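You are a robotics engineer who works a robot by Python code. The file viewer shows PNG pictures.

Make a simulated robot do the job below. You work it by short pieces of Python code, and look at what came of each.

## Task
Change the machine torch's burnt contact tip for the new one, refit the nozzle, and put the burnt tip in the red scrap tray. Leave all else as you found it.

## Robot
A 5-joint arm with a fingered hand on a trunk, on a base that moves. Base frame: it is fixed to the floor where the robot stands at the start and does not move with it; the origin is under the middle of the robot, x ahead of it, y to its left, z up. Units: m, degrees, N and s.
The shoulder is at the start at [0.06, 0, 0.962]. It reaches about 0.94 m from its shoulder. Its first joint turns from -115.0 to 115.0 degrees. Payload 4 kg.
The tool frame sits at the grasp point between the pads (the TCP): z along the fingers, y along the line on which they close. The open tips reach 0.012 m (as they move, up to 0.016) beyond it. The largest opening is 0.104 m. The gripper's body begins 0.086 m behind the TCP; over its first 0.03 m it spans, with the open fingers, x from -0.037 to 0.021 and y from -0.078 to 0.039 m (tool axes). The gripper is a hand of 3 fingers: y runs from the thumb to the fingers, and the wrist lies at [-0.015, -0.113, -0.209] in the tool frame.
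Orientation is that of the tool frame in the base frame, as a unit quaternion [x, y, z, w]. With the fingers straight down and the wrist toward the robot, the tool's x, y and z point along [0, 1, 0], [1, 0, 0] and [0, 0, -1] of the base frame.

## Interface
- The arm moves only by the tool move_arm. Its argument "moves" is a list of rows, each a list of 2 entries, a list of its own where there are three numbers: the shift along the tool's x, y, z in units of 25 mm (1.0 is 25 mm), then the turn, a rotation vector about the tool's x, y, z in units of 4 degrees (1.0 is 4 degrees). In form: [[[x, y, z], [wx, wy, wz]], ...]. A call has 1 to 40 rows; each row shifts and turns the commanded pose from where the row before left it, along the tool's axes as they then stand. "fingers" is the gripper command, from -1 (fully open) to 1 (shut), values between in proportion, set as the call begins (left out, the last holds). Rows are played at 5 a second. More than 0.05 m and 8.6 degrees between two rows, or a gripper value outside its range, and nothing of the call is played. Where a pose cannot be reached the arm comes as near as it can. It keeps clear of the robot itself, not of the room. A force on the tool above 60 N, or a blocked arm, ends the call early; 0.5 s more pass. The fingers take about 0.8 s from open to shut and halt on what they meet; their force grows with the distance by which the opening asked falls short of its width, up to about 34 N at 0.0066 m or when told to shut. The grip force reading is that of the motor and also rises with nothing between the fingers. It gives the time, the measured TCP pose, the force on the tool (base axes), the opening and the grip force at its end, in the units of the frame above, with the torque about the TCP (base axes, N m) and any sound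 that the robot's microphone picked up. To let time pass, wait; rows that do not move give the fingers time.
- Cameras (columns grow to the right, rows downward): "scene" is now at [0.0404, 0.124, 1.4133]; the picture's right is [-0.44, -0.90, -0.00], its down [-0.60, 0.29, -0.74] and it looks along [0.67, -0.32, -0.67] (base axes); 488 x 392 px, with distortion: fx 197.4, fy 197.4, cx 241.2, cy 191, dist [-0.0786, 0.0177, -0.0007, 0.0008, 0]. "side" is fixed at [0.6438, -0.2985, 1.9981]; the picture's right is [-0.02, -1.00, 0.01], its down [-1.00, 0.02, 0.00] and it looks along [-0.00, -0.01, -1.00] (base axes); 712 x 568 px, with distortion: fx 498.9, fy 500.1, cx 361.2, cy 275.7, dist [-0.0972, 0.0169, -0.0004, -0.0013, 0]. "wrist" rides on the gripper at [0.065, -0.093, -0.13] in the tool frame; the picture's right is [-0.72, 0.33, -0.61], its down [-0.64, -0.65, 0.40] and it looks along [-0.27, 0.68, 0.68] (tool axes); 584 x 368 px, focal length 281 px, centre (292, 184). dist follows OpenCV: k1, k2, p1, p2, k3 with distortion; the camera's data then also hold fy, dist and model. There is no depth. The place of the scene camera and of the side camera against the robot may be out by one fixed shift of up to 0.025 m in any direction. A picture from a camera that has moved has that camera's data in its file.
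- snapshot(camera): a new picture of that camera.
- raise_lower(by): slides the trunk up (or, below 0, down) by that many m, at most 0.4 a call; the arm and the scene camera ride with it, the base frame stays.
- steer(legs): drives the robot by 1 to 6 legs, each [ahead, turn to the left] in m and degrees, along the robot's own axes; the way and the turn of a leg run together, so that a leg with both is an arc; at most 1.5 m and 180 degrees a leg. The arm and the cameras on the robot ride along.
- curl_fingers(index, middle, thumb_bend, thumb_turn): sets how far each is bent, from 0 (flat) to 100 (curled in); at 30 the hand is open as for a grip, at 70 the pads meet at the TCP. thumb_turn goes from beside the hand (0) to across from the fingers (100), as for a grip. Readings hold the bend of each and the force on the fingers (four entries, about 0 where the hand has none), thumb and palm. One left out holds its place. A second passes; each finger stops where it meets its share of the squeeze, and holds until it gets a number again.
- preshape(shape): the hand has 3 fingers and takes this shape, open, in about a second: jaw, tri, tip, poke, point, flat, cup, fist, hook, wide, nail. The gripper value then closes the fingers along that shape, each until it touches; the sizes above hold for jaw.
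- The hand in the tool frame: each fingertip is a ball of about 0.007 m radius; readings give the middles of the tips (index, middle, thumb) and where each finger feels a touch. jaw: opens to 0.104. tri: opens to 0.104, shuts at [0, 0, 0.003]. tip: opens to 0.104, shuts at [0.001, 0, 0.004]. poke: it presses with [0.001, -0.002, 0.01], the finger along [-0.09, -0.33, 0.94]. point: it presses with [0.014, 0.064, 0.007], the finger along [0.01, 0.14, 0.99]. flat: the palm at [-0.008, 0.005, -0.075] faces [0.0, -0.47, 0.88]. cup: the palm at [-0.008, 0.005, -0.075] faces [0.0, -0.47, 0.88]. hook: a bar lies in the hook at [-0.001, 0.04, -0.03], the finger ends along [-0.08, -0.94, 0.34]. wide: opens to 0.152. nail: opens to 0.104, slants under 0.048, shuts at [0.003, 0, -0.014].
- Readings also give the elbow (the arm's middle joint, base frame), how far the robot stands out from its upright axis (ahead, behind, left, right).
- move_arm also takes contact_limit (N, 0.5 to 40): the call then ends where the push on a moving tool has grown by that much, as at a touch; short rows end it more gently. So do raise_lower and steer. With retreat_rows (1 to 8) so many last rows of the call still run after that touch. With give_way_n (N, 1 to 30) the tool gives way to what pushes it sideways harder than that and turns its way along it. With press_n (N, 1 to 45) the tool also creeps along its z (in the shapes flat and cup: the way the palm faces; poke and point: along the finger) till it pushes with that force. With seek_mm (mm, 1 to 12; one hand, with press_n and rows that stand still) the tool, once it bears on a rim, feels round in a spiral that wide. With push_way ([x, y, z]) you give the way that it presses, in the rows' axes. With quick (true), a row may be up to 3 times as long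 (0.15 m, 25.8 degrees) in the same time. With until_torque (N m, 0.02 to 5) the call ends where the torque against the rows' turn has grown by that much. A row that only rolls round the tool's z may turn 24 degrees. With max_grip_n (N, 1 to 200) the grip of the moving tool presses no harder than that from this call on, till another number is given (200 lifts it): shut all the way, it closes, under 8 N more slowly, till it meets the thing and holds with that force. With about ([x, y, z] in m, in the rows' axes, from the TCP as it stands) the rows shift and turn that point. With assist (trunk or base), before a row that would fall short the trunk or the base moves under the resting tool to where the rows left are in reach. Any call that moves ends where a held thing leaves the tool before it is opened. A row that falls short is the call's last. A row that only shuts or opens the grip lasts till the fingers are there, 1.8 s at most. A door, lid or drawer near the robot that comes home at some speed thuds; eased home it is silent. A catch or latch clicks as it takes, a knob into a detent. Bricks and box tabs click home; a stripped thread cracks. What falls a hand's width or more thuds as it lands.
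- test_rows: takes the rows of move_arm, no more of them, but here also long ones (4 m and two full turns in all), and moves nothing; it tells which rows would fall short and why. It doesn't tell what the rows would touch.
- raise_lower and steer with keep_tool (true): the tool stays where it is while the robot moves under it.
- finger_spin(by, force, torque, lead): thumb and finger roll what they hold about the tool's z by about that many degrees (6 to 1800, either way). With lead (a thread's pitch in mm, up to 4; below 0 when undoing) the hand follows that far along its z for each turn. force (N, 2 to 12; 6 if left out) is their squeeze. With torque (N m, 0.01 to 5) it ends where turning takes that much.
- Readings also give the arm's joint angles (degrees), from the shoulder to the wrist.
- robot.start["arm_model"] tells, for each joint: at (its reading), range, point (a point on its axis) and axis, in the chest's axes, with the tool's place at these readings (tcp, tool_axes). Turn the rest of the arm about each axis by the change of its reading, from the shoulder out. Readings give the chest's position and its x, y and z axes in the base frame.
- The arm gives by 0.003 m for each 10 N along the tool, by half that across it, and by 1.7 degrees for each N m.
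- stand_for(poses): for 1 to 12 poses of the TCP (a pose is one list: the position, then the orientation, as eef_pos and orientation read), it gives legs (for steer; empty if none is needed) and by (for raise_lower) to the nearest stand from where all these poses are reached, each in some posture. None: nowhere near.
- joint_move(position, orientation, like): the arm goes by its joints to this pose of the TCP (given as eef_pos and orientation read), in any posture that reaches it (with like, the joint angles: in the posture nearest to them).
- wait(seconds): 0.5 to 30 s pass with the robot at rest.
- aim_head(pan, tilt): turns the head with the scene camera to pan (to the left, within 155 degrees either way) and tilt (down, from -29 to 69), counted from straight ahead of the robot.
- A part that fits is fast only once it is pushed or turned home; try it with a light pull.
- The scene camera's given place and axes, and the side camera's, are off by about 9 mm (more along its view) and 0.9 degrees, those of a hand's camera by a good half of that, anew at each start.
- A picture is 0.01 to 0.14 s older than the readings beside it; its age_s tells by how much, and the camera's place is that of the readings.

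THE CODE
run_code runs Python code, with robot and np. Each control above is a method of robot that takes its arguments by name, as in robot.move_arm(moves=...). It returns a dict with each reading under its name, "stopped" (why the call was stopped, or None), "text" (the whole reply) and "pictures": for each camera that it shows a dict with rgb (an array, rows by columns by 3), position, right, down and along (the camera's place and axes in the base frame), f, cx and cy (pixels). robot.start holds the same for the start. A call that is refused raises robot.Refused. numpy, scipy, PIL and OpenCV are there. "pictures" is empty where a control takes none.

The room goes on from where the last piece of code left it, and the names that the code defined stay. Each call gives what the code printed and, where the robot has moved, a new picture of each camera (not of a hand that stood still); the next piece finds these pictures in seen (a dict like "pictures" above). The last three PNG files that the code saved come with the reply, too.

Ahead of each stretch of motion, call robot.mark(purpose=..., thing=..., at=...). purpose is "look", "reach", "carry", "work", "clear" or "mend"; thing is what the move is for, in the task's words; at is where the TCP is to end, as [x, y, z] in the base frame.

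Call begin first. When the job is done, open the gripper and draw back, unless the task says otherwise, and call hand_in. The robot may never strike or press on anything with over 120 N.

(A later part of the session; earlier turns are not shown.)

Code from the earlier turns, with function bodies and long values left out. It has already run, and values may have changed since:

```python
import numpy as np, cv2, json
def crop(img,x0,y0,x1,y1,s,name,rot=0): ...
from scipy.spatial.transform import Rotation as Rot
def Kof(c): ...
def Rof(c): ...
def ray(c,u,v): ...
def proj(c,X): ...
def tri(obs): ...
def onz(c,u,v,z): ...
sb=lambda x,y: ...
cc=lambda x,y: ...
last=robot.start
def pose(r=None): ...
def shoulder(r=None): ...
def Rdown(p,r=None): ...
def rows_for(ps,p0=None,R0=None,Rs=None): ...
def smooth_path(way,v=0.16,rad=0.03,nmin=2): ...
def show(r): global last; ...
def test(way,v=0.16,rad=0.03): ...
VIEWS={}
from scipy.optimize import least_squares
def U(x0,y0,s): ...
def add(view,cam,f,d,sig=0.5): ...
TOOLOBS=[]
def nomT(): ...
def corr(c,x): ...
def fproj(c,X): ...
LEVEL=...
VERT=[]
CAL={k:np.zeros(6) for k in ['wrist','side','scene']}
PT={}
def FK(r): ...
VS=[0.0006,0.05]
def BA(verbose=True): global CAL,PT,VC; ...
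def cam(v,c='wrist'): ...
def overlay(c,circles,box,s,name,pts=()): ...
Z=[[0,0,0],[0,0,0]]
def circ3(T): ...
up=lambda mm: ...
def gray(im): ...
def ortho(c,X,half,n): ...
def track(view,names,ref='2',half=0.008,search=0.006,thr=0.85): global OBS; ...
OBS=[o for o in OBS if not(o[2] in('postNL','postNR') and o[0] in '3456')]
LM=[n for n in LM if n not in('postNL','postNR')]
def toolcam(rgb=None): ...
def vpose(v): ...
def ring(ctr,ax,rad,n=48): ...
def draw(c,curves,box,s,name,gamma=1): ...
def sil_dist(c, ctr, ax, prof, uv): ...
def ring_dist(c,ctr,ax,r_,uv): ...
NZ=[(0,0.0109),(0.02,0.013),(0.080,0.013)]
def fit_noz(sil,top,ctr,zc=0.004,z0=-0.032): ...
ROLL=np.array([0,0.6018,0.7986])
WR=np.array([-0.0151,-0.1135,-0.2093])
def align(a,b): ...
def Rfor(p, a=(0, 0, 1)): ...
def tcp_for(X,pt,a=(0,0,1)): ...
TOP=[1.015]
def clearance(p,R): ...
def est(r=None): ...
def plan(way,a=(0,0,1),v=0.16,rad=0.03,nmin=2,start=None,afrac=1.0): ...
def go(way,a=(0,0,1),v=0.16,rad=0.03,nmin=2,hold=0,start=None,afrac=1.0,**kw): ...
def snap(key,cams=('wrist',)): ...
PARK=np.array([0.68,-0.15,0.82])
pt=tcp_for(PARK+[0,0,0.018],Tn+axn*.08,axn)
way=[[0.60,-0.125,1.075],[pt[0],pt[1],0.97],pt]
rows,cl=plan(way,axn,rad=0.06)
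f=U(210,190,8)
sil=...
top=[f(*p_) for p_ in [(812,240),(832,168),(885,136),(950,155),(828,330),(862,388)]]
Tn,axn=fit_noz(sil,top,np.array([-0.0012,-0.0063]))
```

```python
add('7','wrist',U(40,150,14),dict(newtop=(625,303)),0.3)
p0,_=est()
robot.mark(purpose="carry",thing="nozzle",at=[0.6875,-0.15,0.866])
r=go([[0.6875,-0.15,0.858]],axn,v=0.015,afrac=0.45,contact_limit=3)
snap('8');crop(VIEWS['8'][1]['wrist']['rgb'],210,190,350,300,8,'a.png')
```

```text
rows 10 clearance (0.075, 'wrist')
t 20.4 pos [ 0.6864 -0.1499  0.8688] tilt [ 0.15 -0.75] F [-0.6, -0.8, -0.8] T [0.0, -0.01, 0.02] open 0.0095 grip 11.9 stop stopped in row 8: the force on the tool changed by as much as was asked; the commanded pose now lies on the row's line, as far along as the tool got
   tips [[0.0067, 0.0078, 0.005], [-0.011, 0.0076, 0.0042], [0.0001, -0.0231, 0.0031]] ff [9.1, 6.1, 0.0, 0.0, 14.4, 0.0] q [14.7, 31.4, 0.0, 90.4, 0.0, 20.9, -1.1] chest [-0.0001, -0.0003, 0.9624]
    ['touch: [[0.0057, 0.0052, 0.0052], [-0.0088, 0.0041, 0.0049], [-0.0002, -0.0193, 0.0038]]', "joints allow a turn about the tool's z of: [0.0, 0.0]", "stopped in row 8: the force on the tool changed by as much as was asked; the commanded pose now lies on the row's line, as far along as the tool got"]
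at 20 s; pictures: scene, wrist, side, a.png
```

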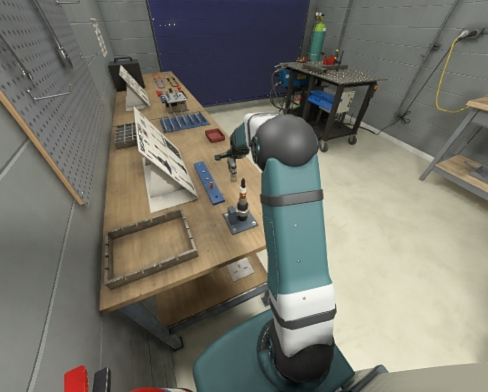

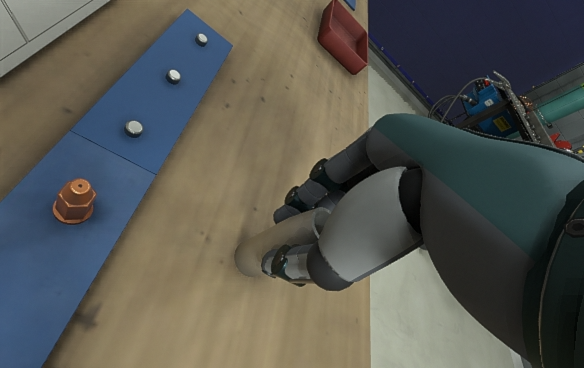

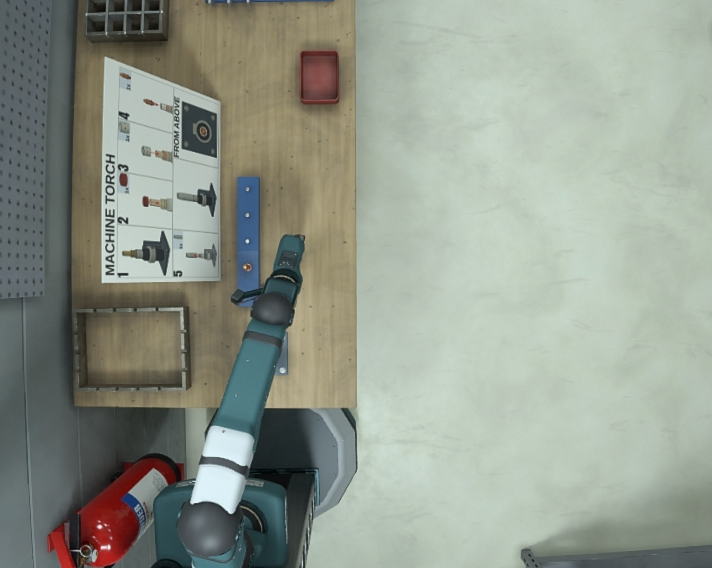

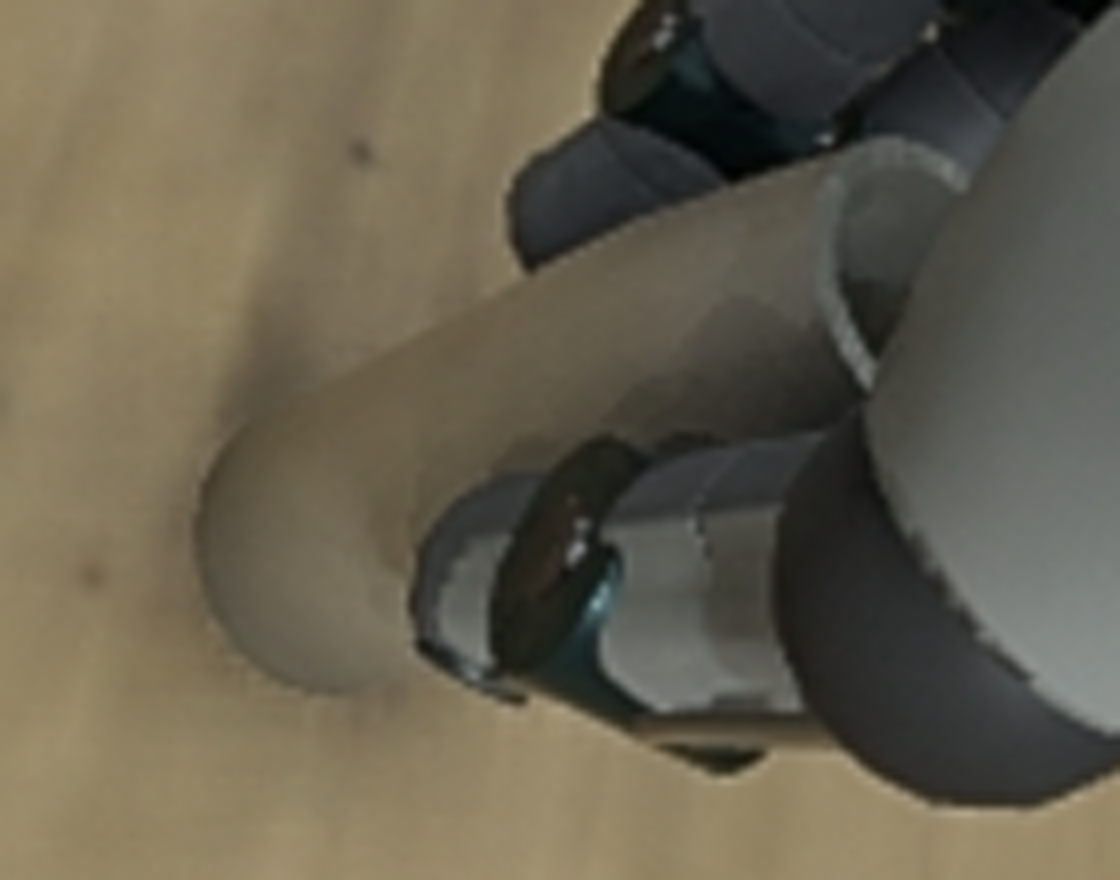

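```python
robot.mark(purpose="clear",thing="nozzle",at=[0.6875,-0.15,0.94])
r=show(robot.move_arm(moves=[up(-0.7),Z,Z],fingers=-0.05))
snap('9');
p9,_=est()
r=go([[p9[0],p9[1],0.935]],v=0.12)
snap('10')
crop(VIEWS['9'][1]['wrist']['rgb'],210,190,350,300,8,'a.png')
crop(VIEWS['10'][1]['wrist']['rgb'],170,210,310,320,8,'b.png')
```

```text
t 22.1 pos [ 0.6863 -0.1487  0.8658] tilt [ 0.15 -0.75] F [-0.1, 0.4, 0.3] T [-0.01, 0.04, 0.02] open 0.0546 grip 0.0 stop None
   tips [[0.0072, 0.0343, 0.0044], [-0.0111, 0.0348, 0.0042], [0.0, -0.0343, 0.0031]] ff [0.0, 0.0, 0.0, 0.0, 0.0, 0.0] q [14.7, 31.5, 0.0, 90.4, 0.0, 20.7, -1.1] chest [-0.0002, -0.0003, 0.9624]
    ['mean force: [0.11, 0.4, 0.23]', "joints allow a turn about the tool's z of: [0.0, 0.0]"]
rows 4 clearance (0.084, 'wrist')
t 23.3 pos [ 0.6892 -0.1505  0.9355] tilt [-0.09 -0.07] F [0.0, -0.4, -0.7] T [-0.02, -0.03, -0.02] open 0.0546 grip 0.1 stop None
   tips [[0.0072, 0.0343, 0.0044], [-0.0111, 0.0348, 0.0042], [0.0, -0.0343, 0.0031]] ff [0.0, 0.1, 0.0, 0.1, 0.0, 0.0] q [14.8, 27.5, 0.0, 85.0, 0.0, 30.5, -0.1] chest [-0.0001, -0.0003, 0.9624]
    ["joints allow a turn about the tool's z of: [0.0, 0.0]"]
at 23 s; pictures: scene, wrist, side, a.png, b.png
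```

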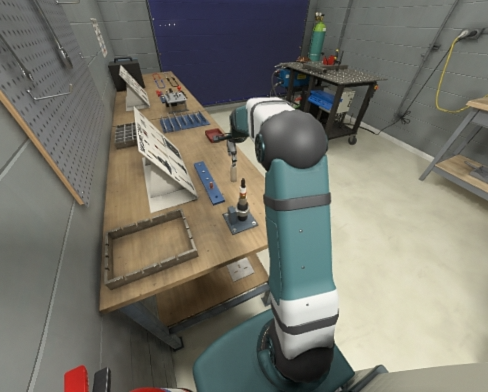

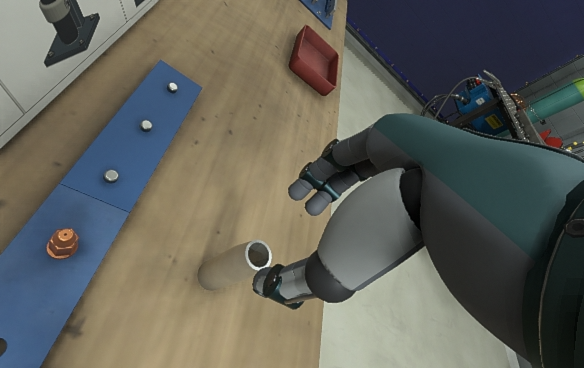

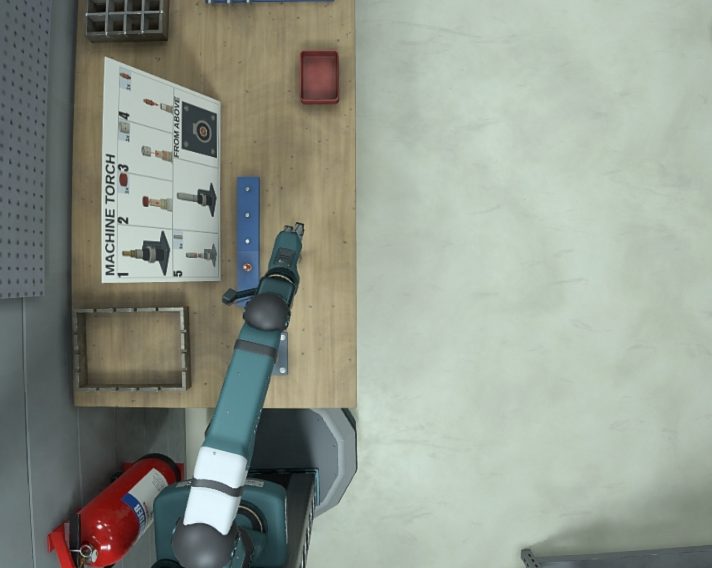

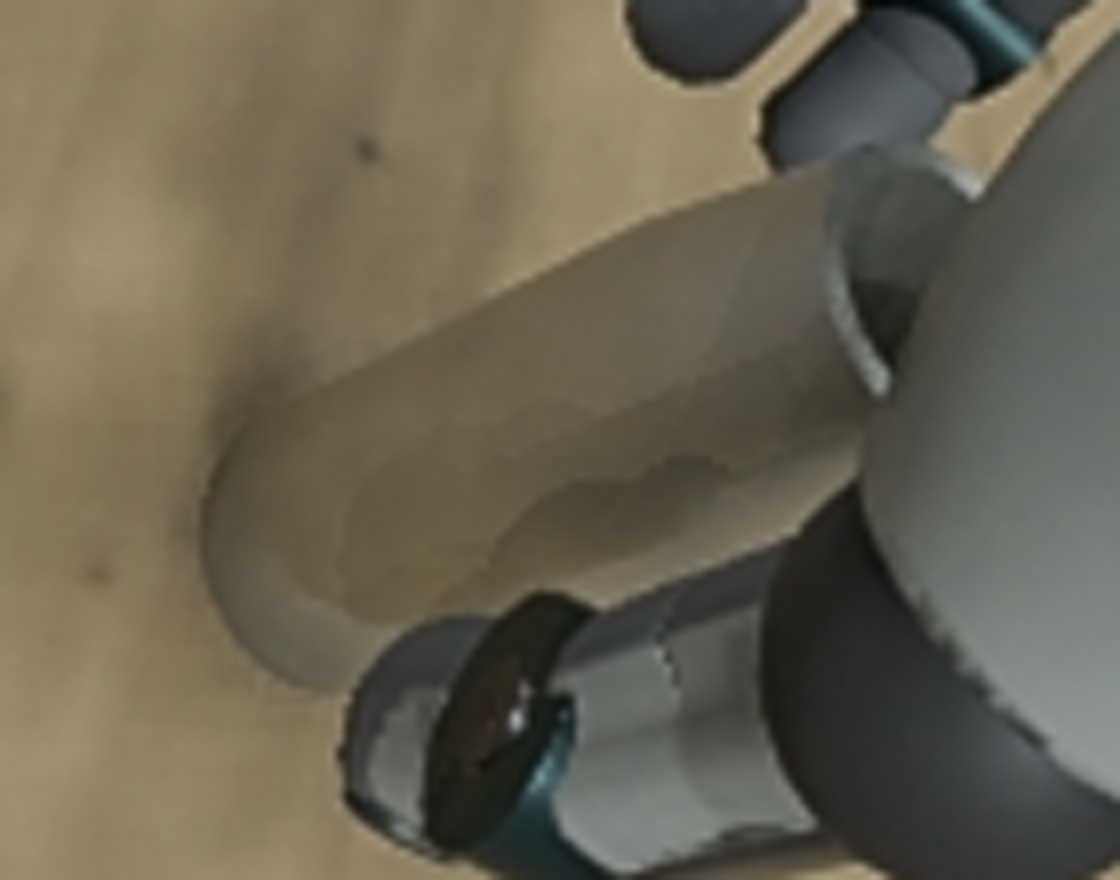

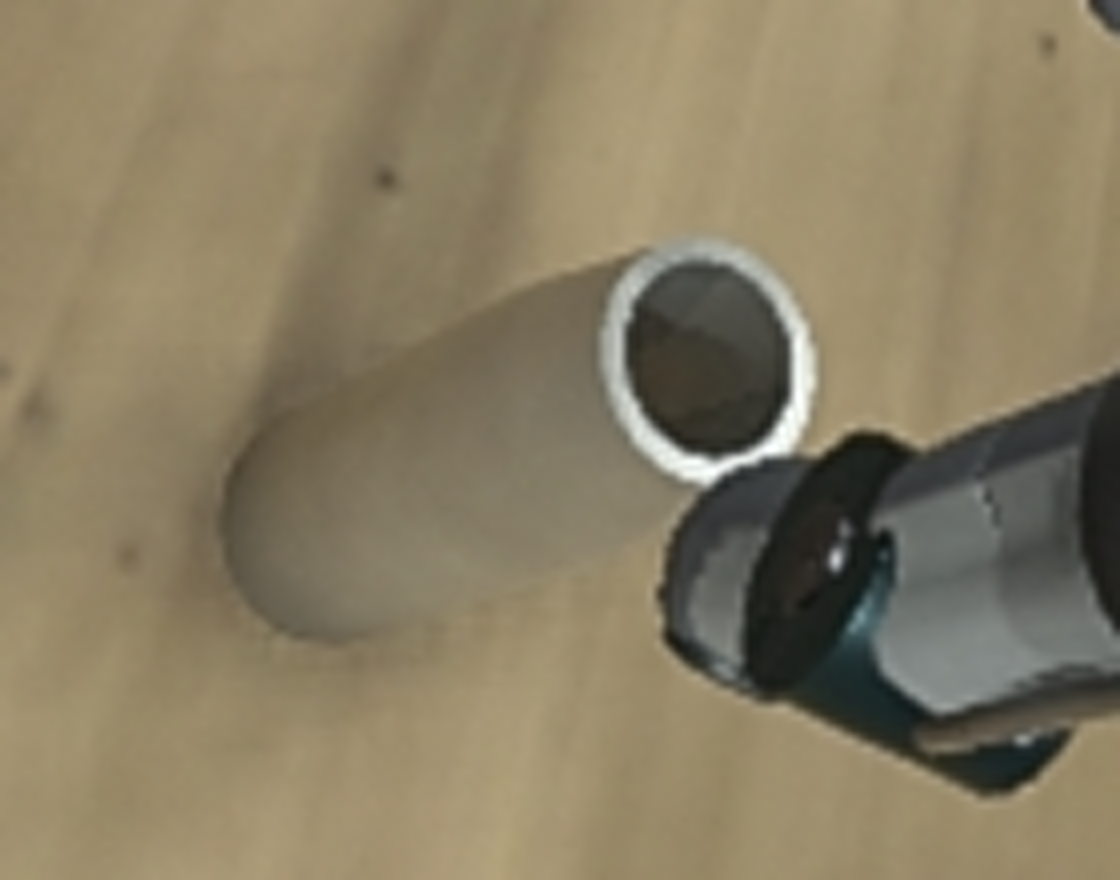

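```python
robot.mark(purpose="reach",thing="burnt contact tip",at=[0.4606,-0.0856,0.995])
r=show(robot.preshape(shape='tip'))
r=go([[0.62,-0.13,1.05],[0.4606,-0.0856,1.06],[0.4606,-0.0856,1.035]],v=0.16,rad=0.04,fingers=0.25)
snap('11')
for v in ['8','9','10']: track(v,['peg1','peg2','peg3','rackNL','rackNR'],ref='7',thr=0.8)
track('11',LM)
add('10','wrist',U(170,210,8),dict(park=(709,361)),0.4)
crop(VIEWS['11'][1]['wrist']['rgb'],190,180,330,310,9,'a.png')
crop(VIEWS['8'][1]['wrist']['rgb'],40,165,115,235,14,'b.png')
crop(VIEWS['10'][1]['wrist']['rgb'],30,210,100,275,14,'c.png')
```

```text
t 24.2 pos [ 0.689  -0.1506  0.9353] tilt [-0.09 -0.07] F [0.0, -0.1, 0.0] T [0.02, 0.02, 0.01] open 0.1003 grip 0.0 stop None
   tips [[-0.0009, 0.0568, 0.0021], [-0.0095, -0.0028, -0.0431], [0.0002, -0.0592, 0.002]] ff [0.0, 0.0, 0.0, 0.0, 0.0, 0.1] q [14.8, 27.5, 0.0, 85.0, 0.0, 30.5, -0.1] chest [-0.0002, -0.0003, 0.9624]
rows 11 clearance (0.065, 'thumb')
t 27.0 pos [ 0.4595 -0.0855  1.0357] tilt [ 0.16 -0.02] F [-0.5, -0.4, -0.2] T [-0.01, 0.0, 0.01] open 0.0396 grip 0.2 stop None
   tips [[0.0008, 0.0263, 0.0045], [-0.0087, -0.0041, -0.0476], [0.0, -0.0274, 0.0031]] ff [0.0, 0.0, 0.0, 0.0, 0.1, 0.1] q [14.3, -16.2, 0.0, 120.9, 0.0, 38.2, 0.0] chest [-0.0001, -0.0003, 0.9624]
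    ["joints allow a turn about the tool's z of: [0.0, 0.0]"]
8 {'peg1': (0.99, [0.5, 1.3]), 'peg2': (0.99, [0.3, 1.3]), 'peg3': (0.99, [0.1, 1.3]), 'rackNR': (0.99, [0.2, 1.5])}
9 {'peg1': (0.98, [-0.1, 1.8]), 'peg2': (0.99, [-0.3, 1.7]), 'peg3': (0.99, [-0.3, 1.6]), 'rackNR': (0.99, [-0.2, 1.7])}
10 {'peg1': (0.96, [0.1, 2.1]), 'peg2': (0.98, [-0.1, 2.0]), 'peg3': (0.98, [-0.1, 1.9]), 'rackNL': (0.99, [0.4, 1.9]), 'rackNR': (0.98, [0.3, 1.9])}
11 {'boltNL': (0.94, [-1.0, 0.2]), 'boltSL': (0.96, [-0.8, 0.4]), 'boltSR': (0.95, [-0.9, 0.5]), 'hole': (0.99, [-1.0, 0.2]), 'peg1': (0.98, [-1.5, 0.1]), 'peg2': (0.95, [-1.8, 0.1]), 'peg3': (0.97, [-1.6, -0.3]), 'plateNL': (0.97, [-0.8, 0.2]), 'plateSL': (0.98, [-0.7, 0.4]), 'plateSR': (0.97, [-0.9, 0.7]), 'rackNL': (0.99, [-1.5, -0.1]), 'rackNR': (0.99, [-1.6, 0.2]), 'rackSL': (0.99, [-1.2, 0.2]), 'rackSR': (0.98, [-1.0, 0.3]), 'postSL': (0.99, [-0.7, 0.4])}
at 27 s; pictures: scene, wrist, side, a.png, b.png, c.png
```

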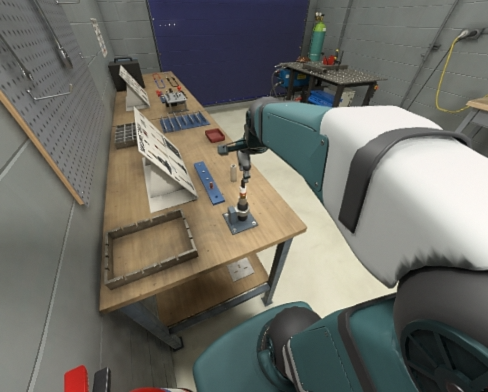

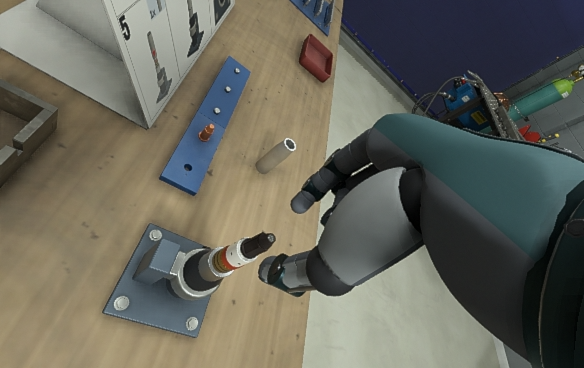

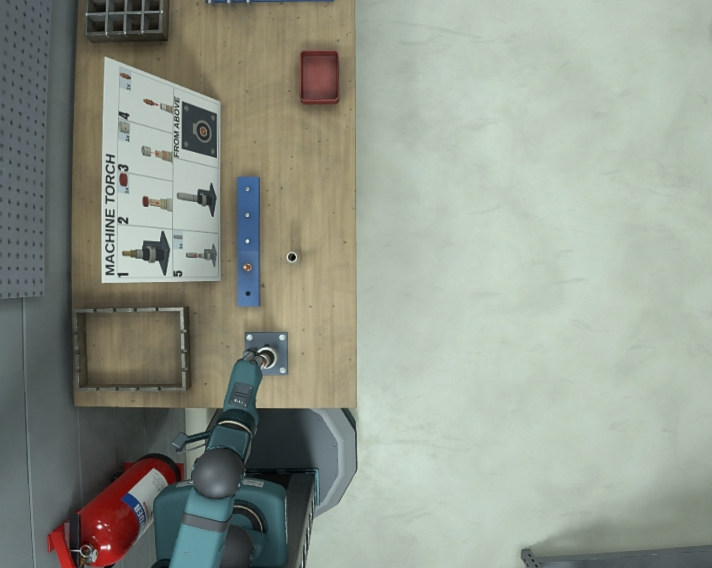

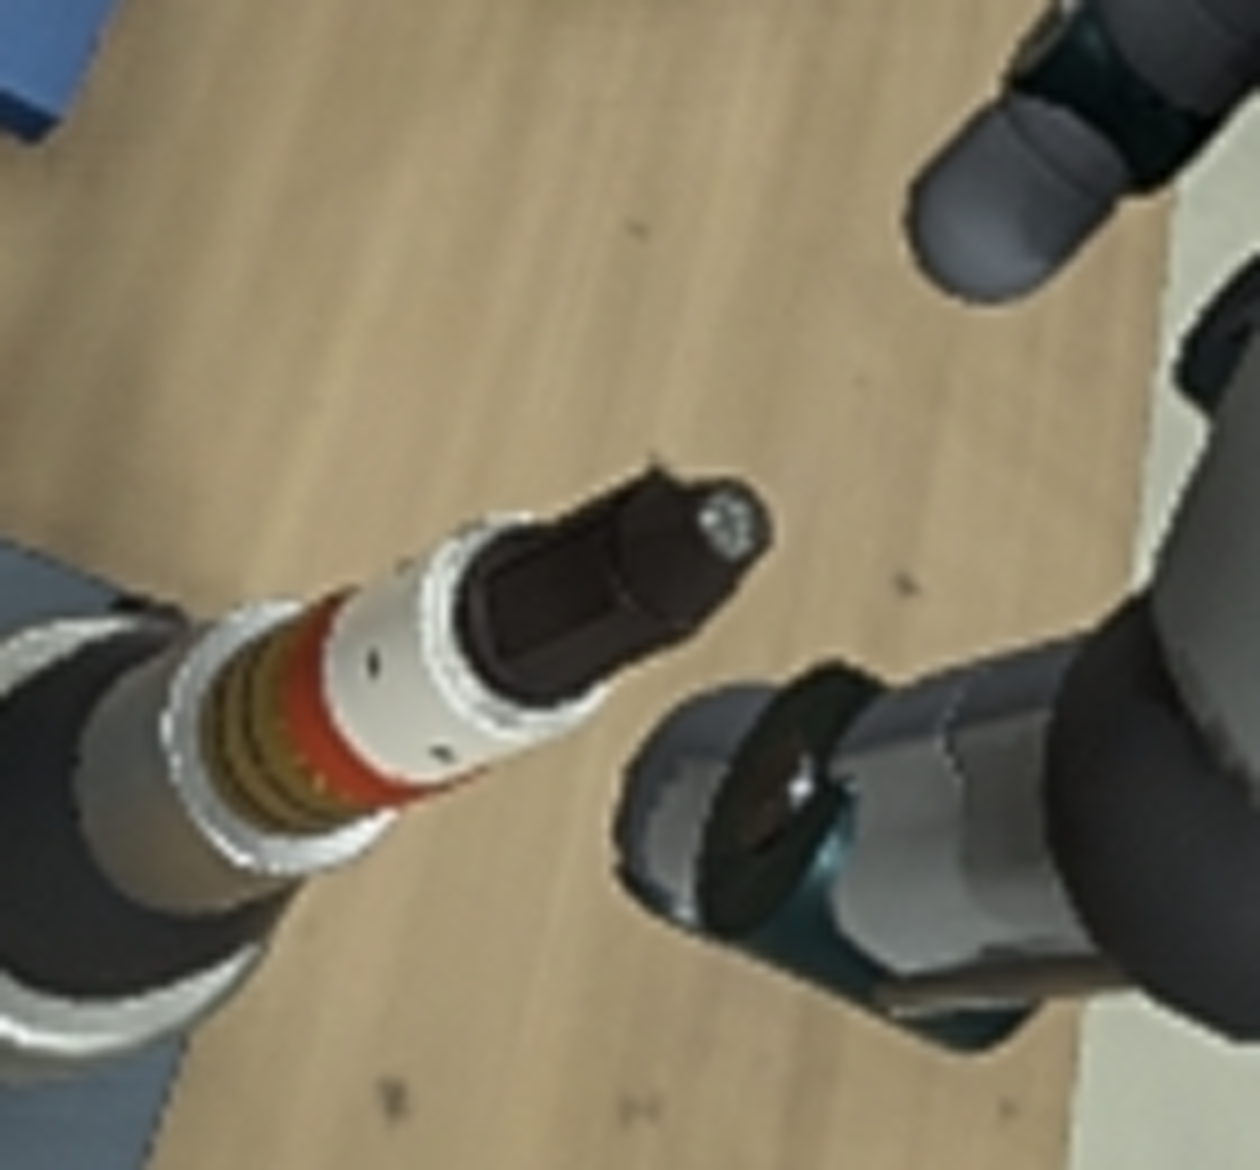

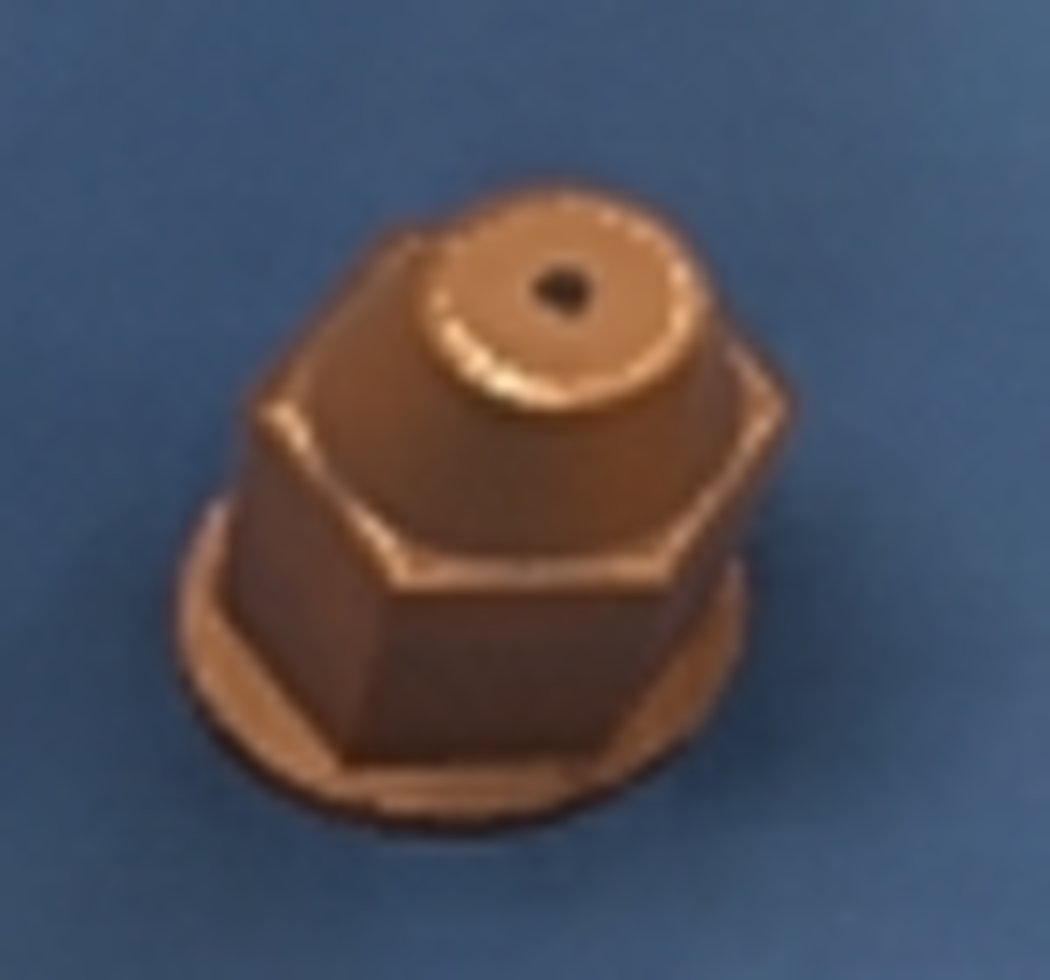

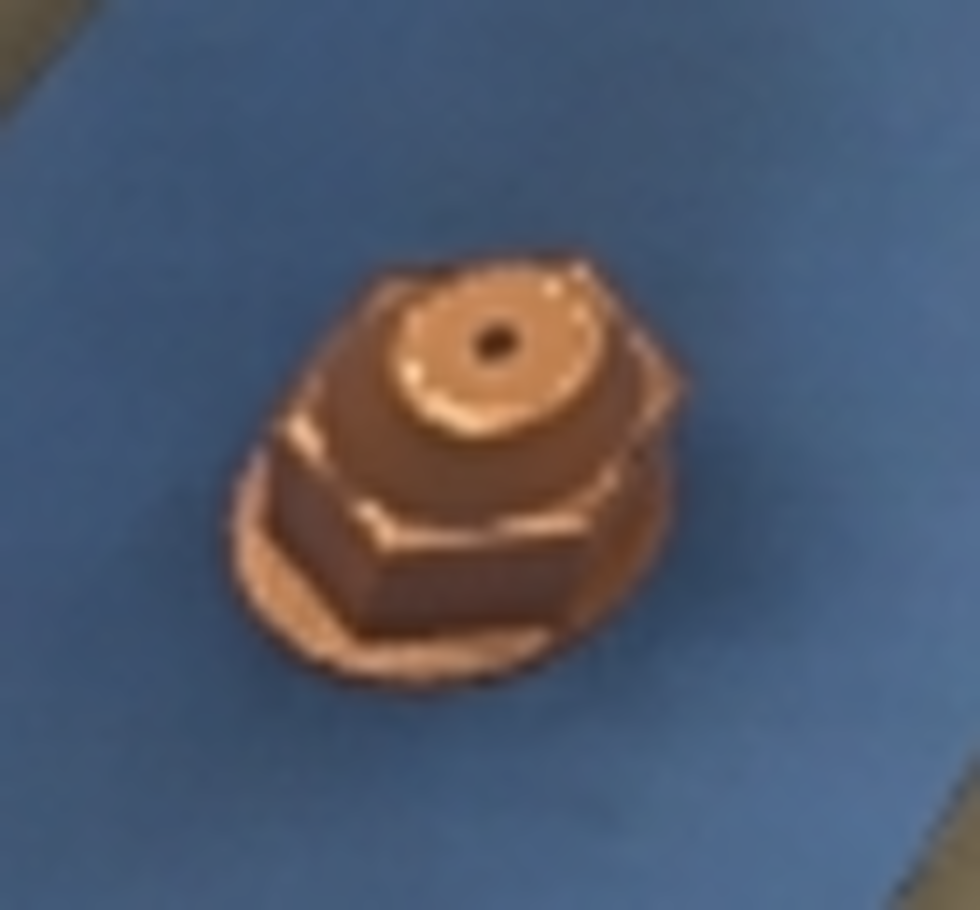

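```python
add('8','wrist',U(40,165,14),dict(newtop=(563,291),hx1=(258,410),hx2=(395,587),hx3=(668,585),hx4=(793,405),hb2=(342,762),hb3=(598,757),hb1=(218,597)),0.35)
add('10','wrist',U(30,210,14),dict(newtop=(495,342),hx1=(280,425),hx2=(385,552),hx3=(594,535),hx4=(688,390),hb2=(355,637),hb1=(262,522)),0.35)
add('7','wrist',U(40,150,14),dict(hx1=(318,380),hx2=(422,560),hx3=(672,588),hx4=(808,437),hb2=(338,730),hb3=(572,752),hb1=(240,565)),0.35)
add('11','wrist',U(190,180,9),dict(oldtop=(729,524)),0.4)
TOOLOBS.append(('11',np.array(last['fingertips'][0]),*U(190,180,9)(990,222),1.0))
add('11','wrist',U(0,0,1),dict(park=(290.3,144.5)),0.8)
LEVEL+=[['hx1','hx2','hx3','hx4'],['hb1','hb2','hb3']];VERT+=[['hx1','hb1'],['hx2','hb2'],['hx3','hb3']]
BA(['noztop','oldtop','hole','newtop','park','hx1','hx2','hx3','hx4','hb1','hb2','hb3','rackSL'])
def hexr(ctr,ax,af,ph):
    ax=np.array(ax,float)/np.linalg.norm(ax);a=np.array([1,0,0.])-ax*ax[0];a/=np.linalg.norm(a);b=np.cross(ax,a);t=np.radians(ph+60*np.arange(7))
    return np.array(ctr)+af/np.sqrt(3)*(np.outer(np.cos(t),a)+np.outer(np.sin(t),b))
NT=PT['newtop']
for n in ['hx1','hx2','hx3','hx4','hb1','hb2']: d=PT[n]-NT;print(n,np.linalg.norm(d[:2]).round(4),np.degrees(np.arctan2(d[1],d[0])).round(0),d[2].round(4))
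for v in ['9','10','11']: print(v,vpose(v)[0].round(4),est(VIEWS[v][0])[0].round(4))
```

```text
cost 41.78865818632608 n 348
wrist [ -2.6   3.2 -10.2] [-0.27  0.08 -0.18] sd [0.6 0.5 1.2]
side [-17.9   7.3  12.3] [0.24 0.26 0.08] sd [5.7 5.8 3.3]
scene [-2.  14.7 23.5] [-0.58  0.28 -0.56] sd [4.6 4.7 5.1]
hb1 [ 0.6591 -0.0334  0.8329] [1.1 0.7 2.4]
hb2 [ 0.6555 -0.0394  0.8329] [1.  0.7 2.4]
hb3 [ 0.6587 -0.0458  0.8329] [1.1 0.7 2.4]
hole [ 0.6025 -0.0386  0.8304] [0.9 0.7 1.4]
hx1 [ 0.6591 -0.0336  0.8511] [1.1 0.7 2.1]
hx2 [ 0.6555 -0.0395  0.8511] [1.  0.7 2.1]
hx3 [ 0.6587 -0.0458  0.8512] [1.  0.7 2.1]
hx4 [ 0.666  -0.0458  0.8512] [1.1 0.7 2.1]
newtop [ 0.6622 -0.0396  0.8616] [0.9 0.7 1.6]
noztop [ 0.4608 -0.0855  1.0144] [0.6 0.5 1.2]
oldtop [ 0.461  -0.0855  1.0111] [0.6 0.6 1.1]
park [ 0.6803 -0.1501  0.8988] [1.5 1.6 2.9]
rackSL [ 0.5723 -0.0133  0.8302] [0.9 0.7 1.4]
  res 1 tool [ 0.0003 -0.0363  0.0032] [ 2.  -0.5]
hx1 0.0068 117.0 -0.0105
hx2 0.0068 179.0 -0.0105
hx3 0.0071 -119.0 -0.0104
hx4 0.0072 -59.0 -0.0104
hb1 0.0069 116.0 -0.0287
hb2 0.0068 178.0 -0.0287
9 [ 0.6875 -0.1494  0.8664] [ 0.6867 -0.1493  0.8669]
10 [ 0.688  -0.1503  0.9352] [ 0.6884 -0.1505  0.9356]
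11 [ 0.4586 -0.0854  1.0356] [ 0.4591 -0.0859  1.0358]
at 27 s; pictures: none, as the robot has not moved
```

```python
def quickpose(v,names=None,ref='2',**kw):
    # refine one view's camera pose against the known landmarks
    track(v,names or LM,ref=ref,**kw)
    ob=[o for o in OBS if o[0]==v and o[1]=='wrist' and o[2] in PT];c0=VIEWS[v][1]['wrist']
    def res(x):
        c=corr(c0,CAL['wrist']+x)
        return np.r_[np.concatenate([(fproj(c,PT[o[2]])-o[3:5])/o[5] for o in ob]) if ob else [],x[:3]/VS[0],np.degrees(x[3:])/VS[1]]
    VC[v]=least_squares(res,np.zeros(6),x_scale=0.001,loss='soft_l1',f_scale=2).x
    p,R=vpose(v);print('view',v,'tcp',p.round(4),'readings',est(VIEWS[v][0])[0].round(4));return p,R
AXIS=np.array([0.4608,-0.0855])
p,R=vpose('11');p=(2*p+est()[0])/3
robot.mark(purpose="reach",thing="burnt contact tip",at=[0.4607,-0.086,0.997])
r=go([[0.4607,-0.086,1.015],[0.4607,-0.086,0.997]],v=0.06,rad=0.01,start=(p,est()[1]),fingers=0.45)
snap('12');p,R=quickpose('12');print('axis in tool',R.T@(np.r_[AXIS,0.993]-p))
crop(VIEWS['12'][1]['wrist']['rgb'],210,170,350,300,9,'a.png')
```

```text
rows 5 clearance (0.034, 'thumb')
t 28.4 pos [ 0.461  -0.0866  0.9944] tilt [0.09 0.07] F [1.2, -0.2, 0.0] T [0.0, 0.0, 0.02] open 0.029 grip 0.0 stop None
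   tips [[-0.0006, 0.0222, 0.0037], [-0.0087, -0.0041, -0.0476], [0.0005, -0.021, 0.004]] ff [0.1, 0.0, 0.0, 0.1, 0.0, 0.1] q [14.2, -14.1, 0.0, 125.8, 0.0, 31.2, 0.1] chest [-0.0002, -0.0002, 0.9624]
    ["joints allow a turn about the tool's z of: [0.0, 0.0]"]
12 {'boltNL': (0.93, [0.8, 0.8]), 'boltSL': (0.96, [1.0, 0.9]), 'boltSR': (0.96, [1.0, 1.0]), 'hole': (0.99, [0.7, 0.7]), 'peg1': (0.98, [0.4, 0.8]), 'peg2': (0.93, [-0.7, 0.9]), 'peg3': (0.97, [-0.4, 0.5]), 'plateNL': (0.98, [0.8, 0.8]), 'plateSL': (0.97, [1.1, 0.9]), 'plateSR': (0.97, [1.0, 1.0]), 'rackNL': (0.98, [-0.2, 0.6]), 'rackNR': (0.99, [-0.3, 0.9]), 'rackSL': (0.98, [0.0, 0.8]), 'rackSR': (0.97, [0.3, 1.1]), 'postSL': (0.99, [1.0, 0.9])}
view 12 tcp [ 0.4618 -0.0859  0.9949] readings [ 0.4614 -0.0864  0.9949]
axis in tool [ 0.00017938 -0.00105308  0.00193022]
at 28 s; pictures: scene, wrist, side, a.png
```

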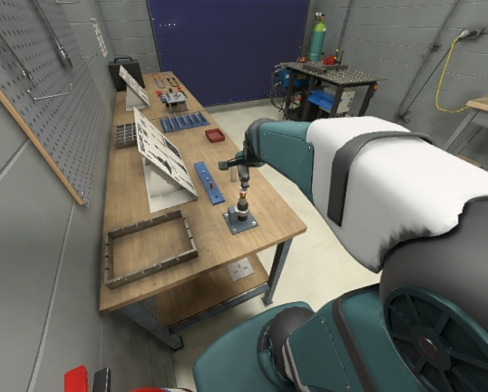

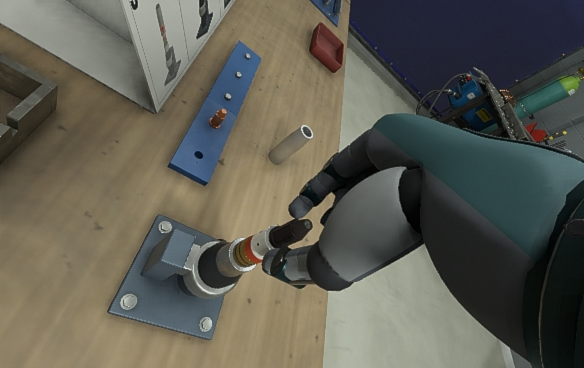

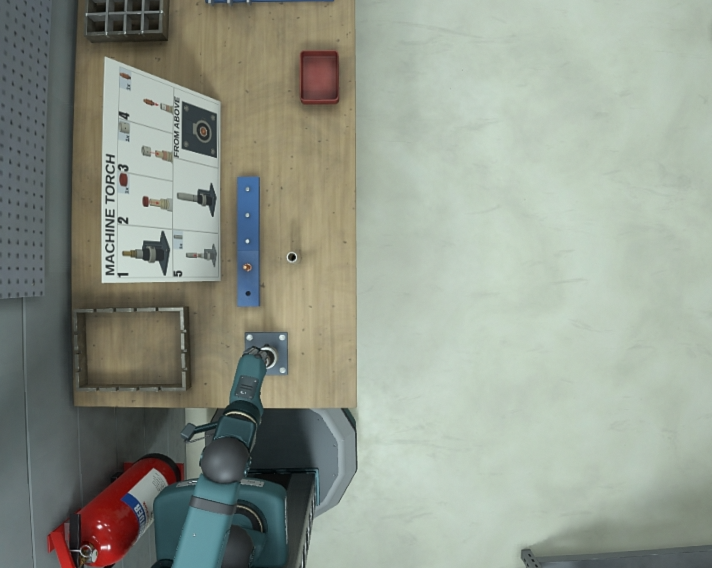

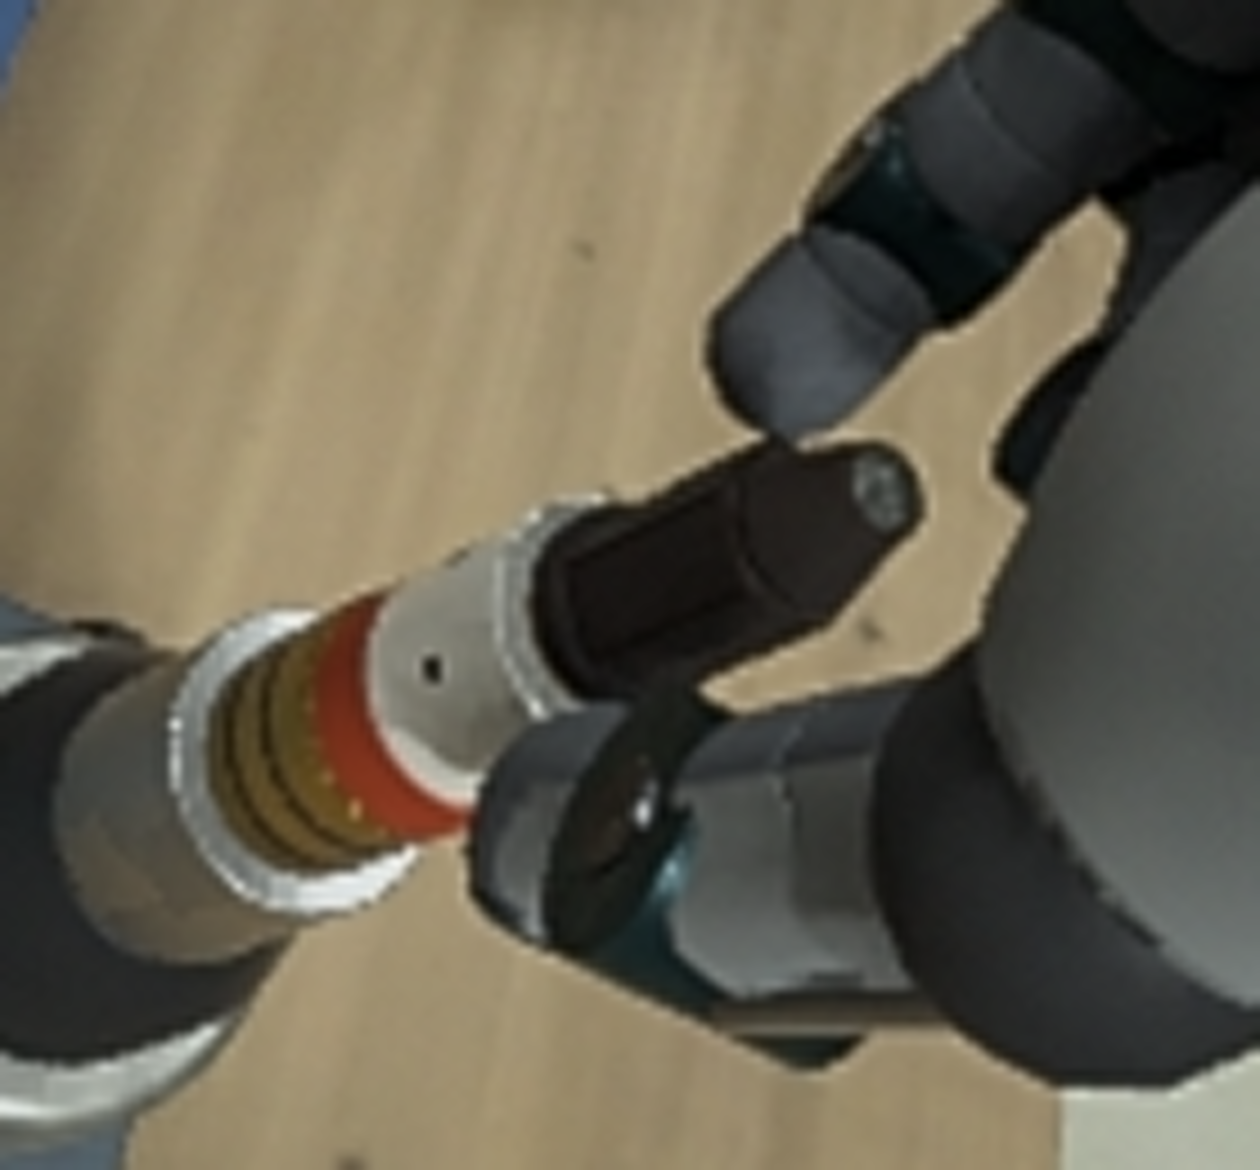

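```python
robot.mark(purpose="work",thing="burnt contact tip",at=[0.461,-0.086,1.0])
r=show(robot.finger_spin(by=-720,lead=-1.25,force=8))
print(r['text'])
snap('13');p,R=quickpose('13')
crop(VIEWS['13'][1]['wrist']['rgb'],210,170,350,300,9,'a.png')
```

```text
t 31.8 pos [ 0.4612 -0.0854  0.9951] tilt [0.09 0.07] F [-0.7, -0.8, 0.4] T [0.01, 0.04, -0.02] open 0.0081 grip 7.9 stop the wrist has no room to roll
   tips [[0.0008, 0.0103, 0.0039], [-0.0096, -0.0017, -0.0592], [-0.0004, -0.0126, 0.0026]] ff [6.7, 0.0, 0.0, 0.0, 7.6, 0.0] q [14.1, -14.2, 0.0, 125.9, 0.0, 31.2, 0.2] chest [-0.0002, -0.0003, 0.9624]
    ['mean force: [-0.77, -0.46, 0.03]', 'touch: [[-0.0001, 0.0064, 0.0046], -, [0.0009, -0.0068, 0.0026]]', 'fingers rolled: 0.0', 'strokes: 0']
clock: 31.8
eef_pos: [0.4612, -0.0854, 0.9951]
orientation: [0.79, 0.613, 0.001, 0.0]
wrist_force: [-0.7, -0.8, 0.4]
mean force: [-0.77, -0.46, 0.03]
ft_torque: [0.01, 0.04, -0.02]
opening: 0.0081
grip_force: 7.9
shape: tip
bend: [67.0, 100.0, 67.0, 100.0]
finger forces: [6.7, 0.0, 0.0, 0.0, 7.6, 0.0]
fingertips: [[0.0008, 0.0103, 0.0039], [-0.0096, -0.0017, -0.0592], [-0.0004, -0.0126, 0.0026]]
touch: [[-0.0001, 0.0064, 0.0046], -, [0.0009, -0.0068, 0.0026]]
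joint angles: [14.1, -14.2, 0.0, 125.9, 0.0, 31.2, 0.2]
elbow: [0.0117, 0.0084, 1.3014]
trunk travel left (down, up): [-0.475, 0.515]
robot x, y, heading: [-0.0002, -0.0024, -0.2]
stands out: [0.503, 0.286, 0.326, 0.326]
chest position: [-0.0002, -0.0003, 0.9624]
chest axes: [[1.0, 0.0, 0.0001], [0.0, 1.0, 0.0], [-0.0001, 0.0, 1.0]]
head pan, tilt: [-25.9, 42.1]
fingers rolled: 0.0
strokes: 0
stopped: the wrist has no room to roll
13 {'boltNL': (0.95, [0.8, 0.7]), 'boltSL': (0.96, [1.0, 0.9]), 'boltSR': (0.95, [1.0, 0.9]), 'hole': (0.99, [0.8, 0.7]), 'peg1': (0.99, [0.5, 0.7]), 'peg2': (0.92, [-0.7, 0.8]), 'peg3': (0.97, [-0.3, 0.3]), 'plateNL': (0.98, [0.9, 0.8]), 'plateSL': (0.97, [1.0, 0.8]), 'plateSR': (0.96, [1.0, 0.9]), 'rackNL': (0.99, [-0.3, 0.5]), 'rackNR': (0.99, [-0.5, 0.2]), 'rackSL': (0.97, [0.1, 0.7]), 'rackSR': (0.95, [0.4, 1.0]), 'postSL': (0.98, [1.1, 0.9])}
view 13 tcp [ 0.4614 -0.0853  0.9949] readings [ 0.4613 -0.0854  0.9952]
at 32 s; pictures: scene, wrist, side, a.png
```

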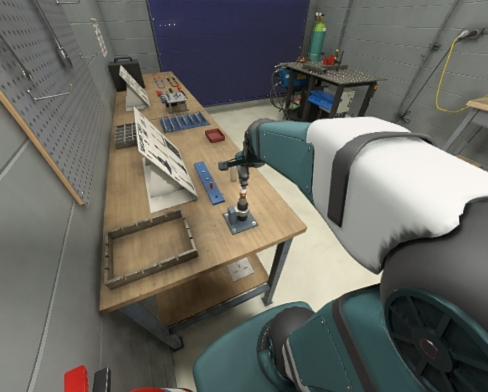

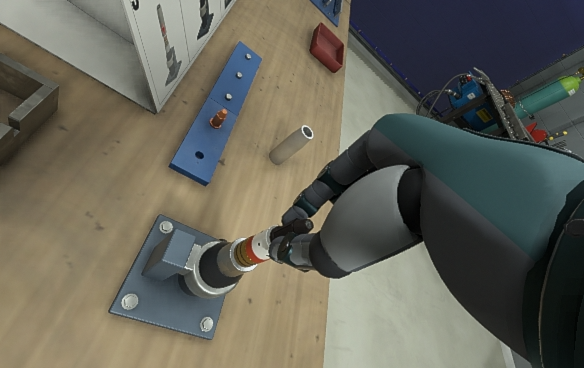

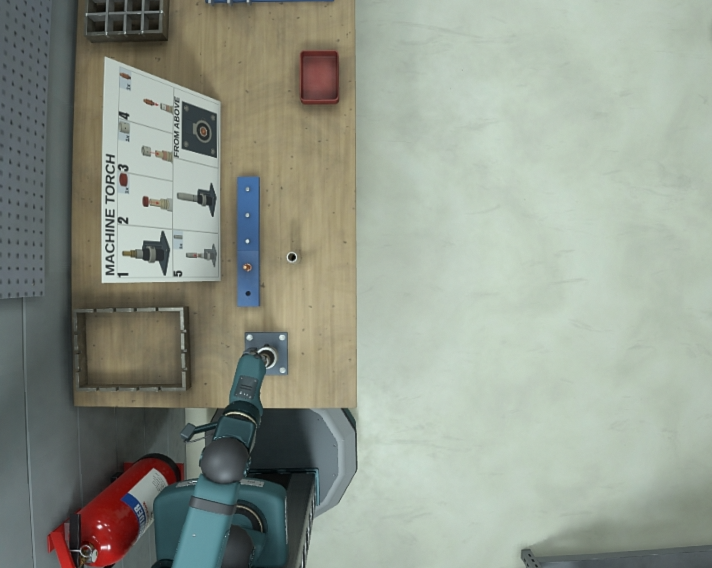

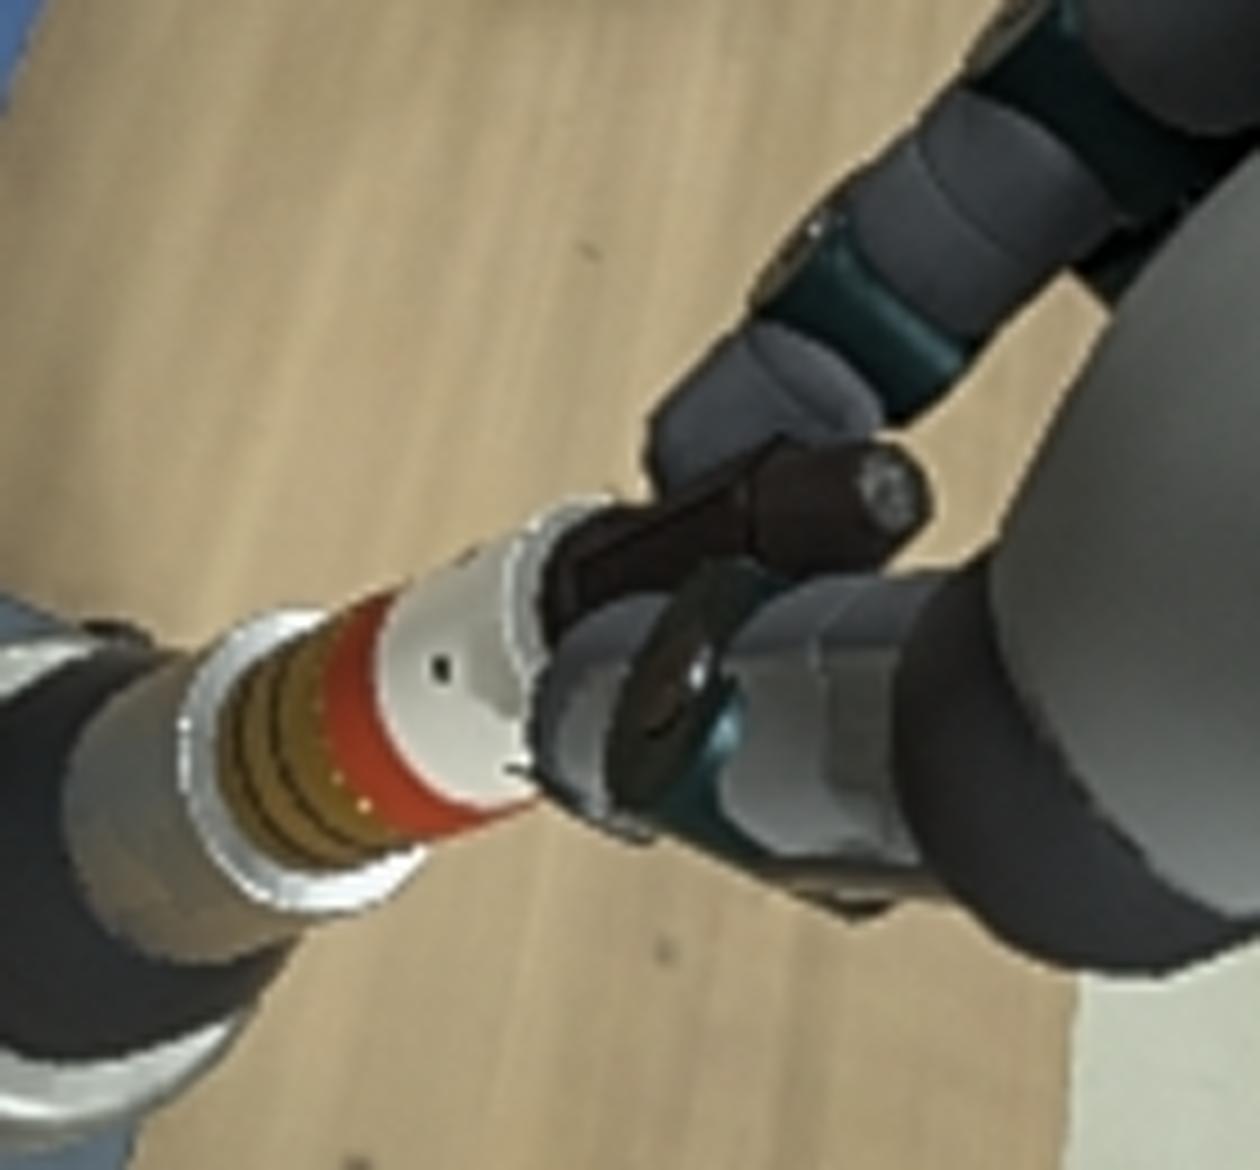

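```python
try:
    r=show(robot.finger_spin(by=-60,force=8))
    snap('14');p,R=quickpose('14')
    draw(cam('14'),[],(230,180,330,280),12,'a.png',gamma=0.55)
    draw(cam('12'),[],(230,180,330,280),12,'b.png',gamma=0.55)
except robot.Refused as e: print('refused',e)
```

```text
t 36.8 pos [ 0.4614 -0.0853  0.9952] tilt [0.09 0.07] F [0.3, -0.7, -0.7] T [0.0, -0.02, 0.0] open 0.0135 grip 0.1 stop it turns too hard, or the strokes slip, at about 0.07 N m
   tips [[0.005, 0.0155, 0.0041], [-0.0074, -0.0037, -0.0516], [-0.0037, -0.0182, 0.0033]] ff [0.0, 0.0, 0.1, 0.0, 0.0, 0.0] q [14.1, -14.2, 0.0, 125.9, 0.0, 31.2, 0.2] chest [-0.0002, -0.0002, 0.9624]
    ['fingers rolled: -32.0', 'strokes: 2']
14 {'boltNL': (0.94, [-0.1, 1.5]), 'boltSL': (0.96, [-0.0, 1.5]), 'boltSR': (0.94, [0.0, 1.7]), 'hole': (0.99, [-0.0, 1.3]), 'peg1': (0.97, [-0.2, 1.1]), 'peg2': (0.92, [-0.9, 1.4]), 'peg3': (0.98, [0.0, 1.0]), 'plateNL': (0.98, [-0.1, 1.4]), 'plateSL': (0.97, [0.1, 1.5]), 'plateSR': (0.97, [-0.0, 1.7]), 'rackNL': (0.99, [0.4, 1.2]), 'rackNR': (0.99, [0.2, 0.7]), 'rackSL': (0.97, [-0.7, 1.4]), 'rackSR': (0.97, [-0.4, 1.5]), 'postSL': (0.99, [-0.0, 1.5])}
view 14 tcp [ 0.4612 -0.0853  0.9949] readings [ 0.4614 -0.0853  0.9953]
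at 37 s; pictures: scene, wrist, side, a.png, b.png
```

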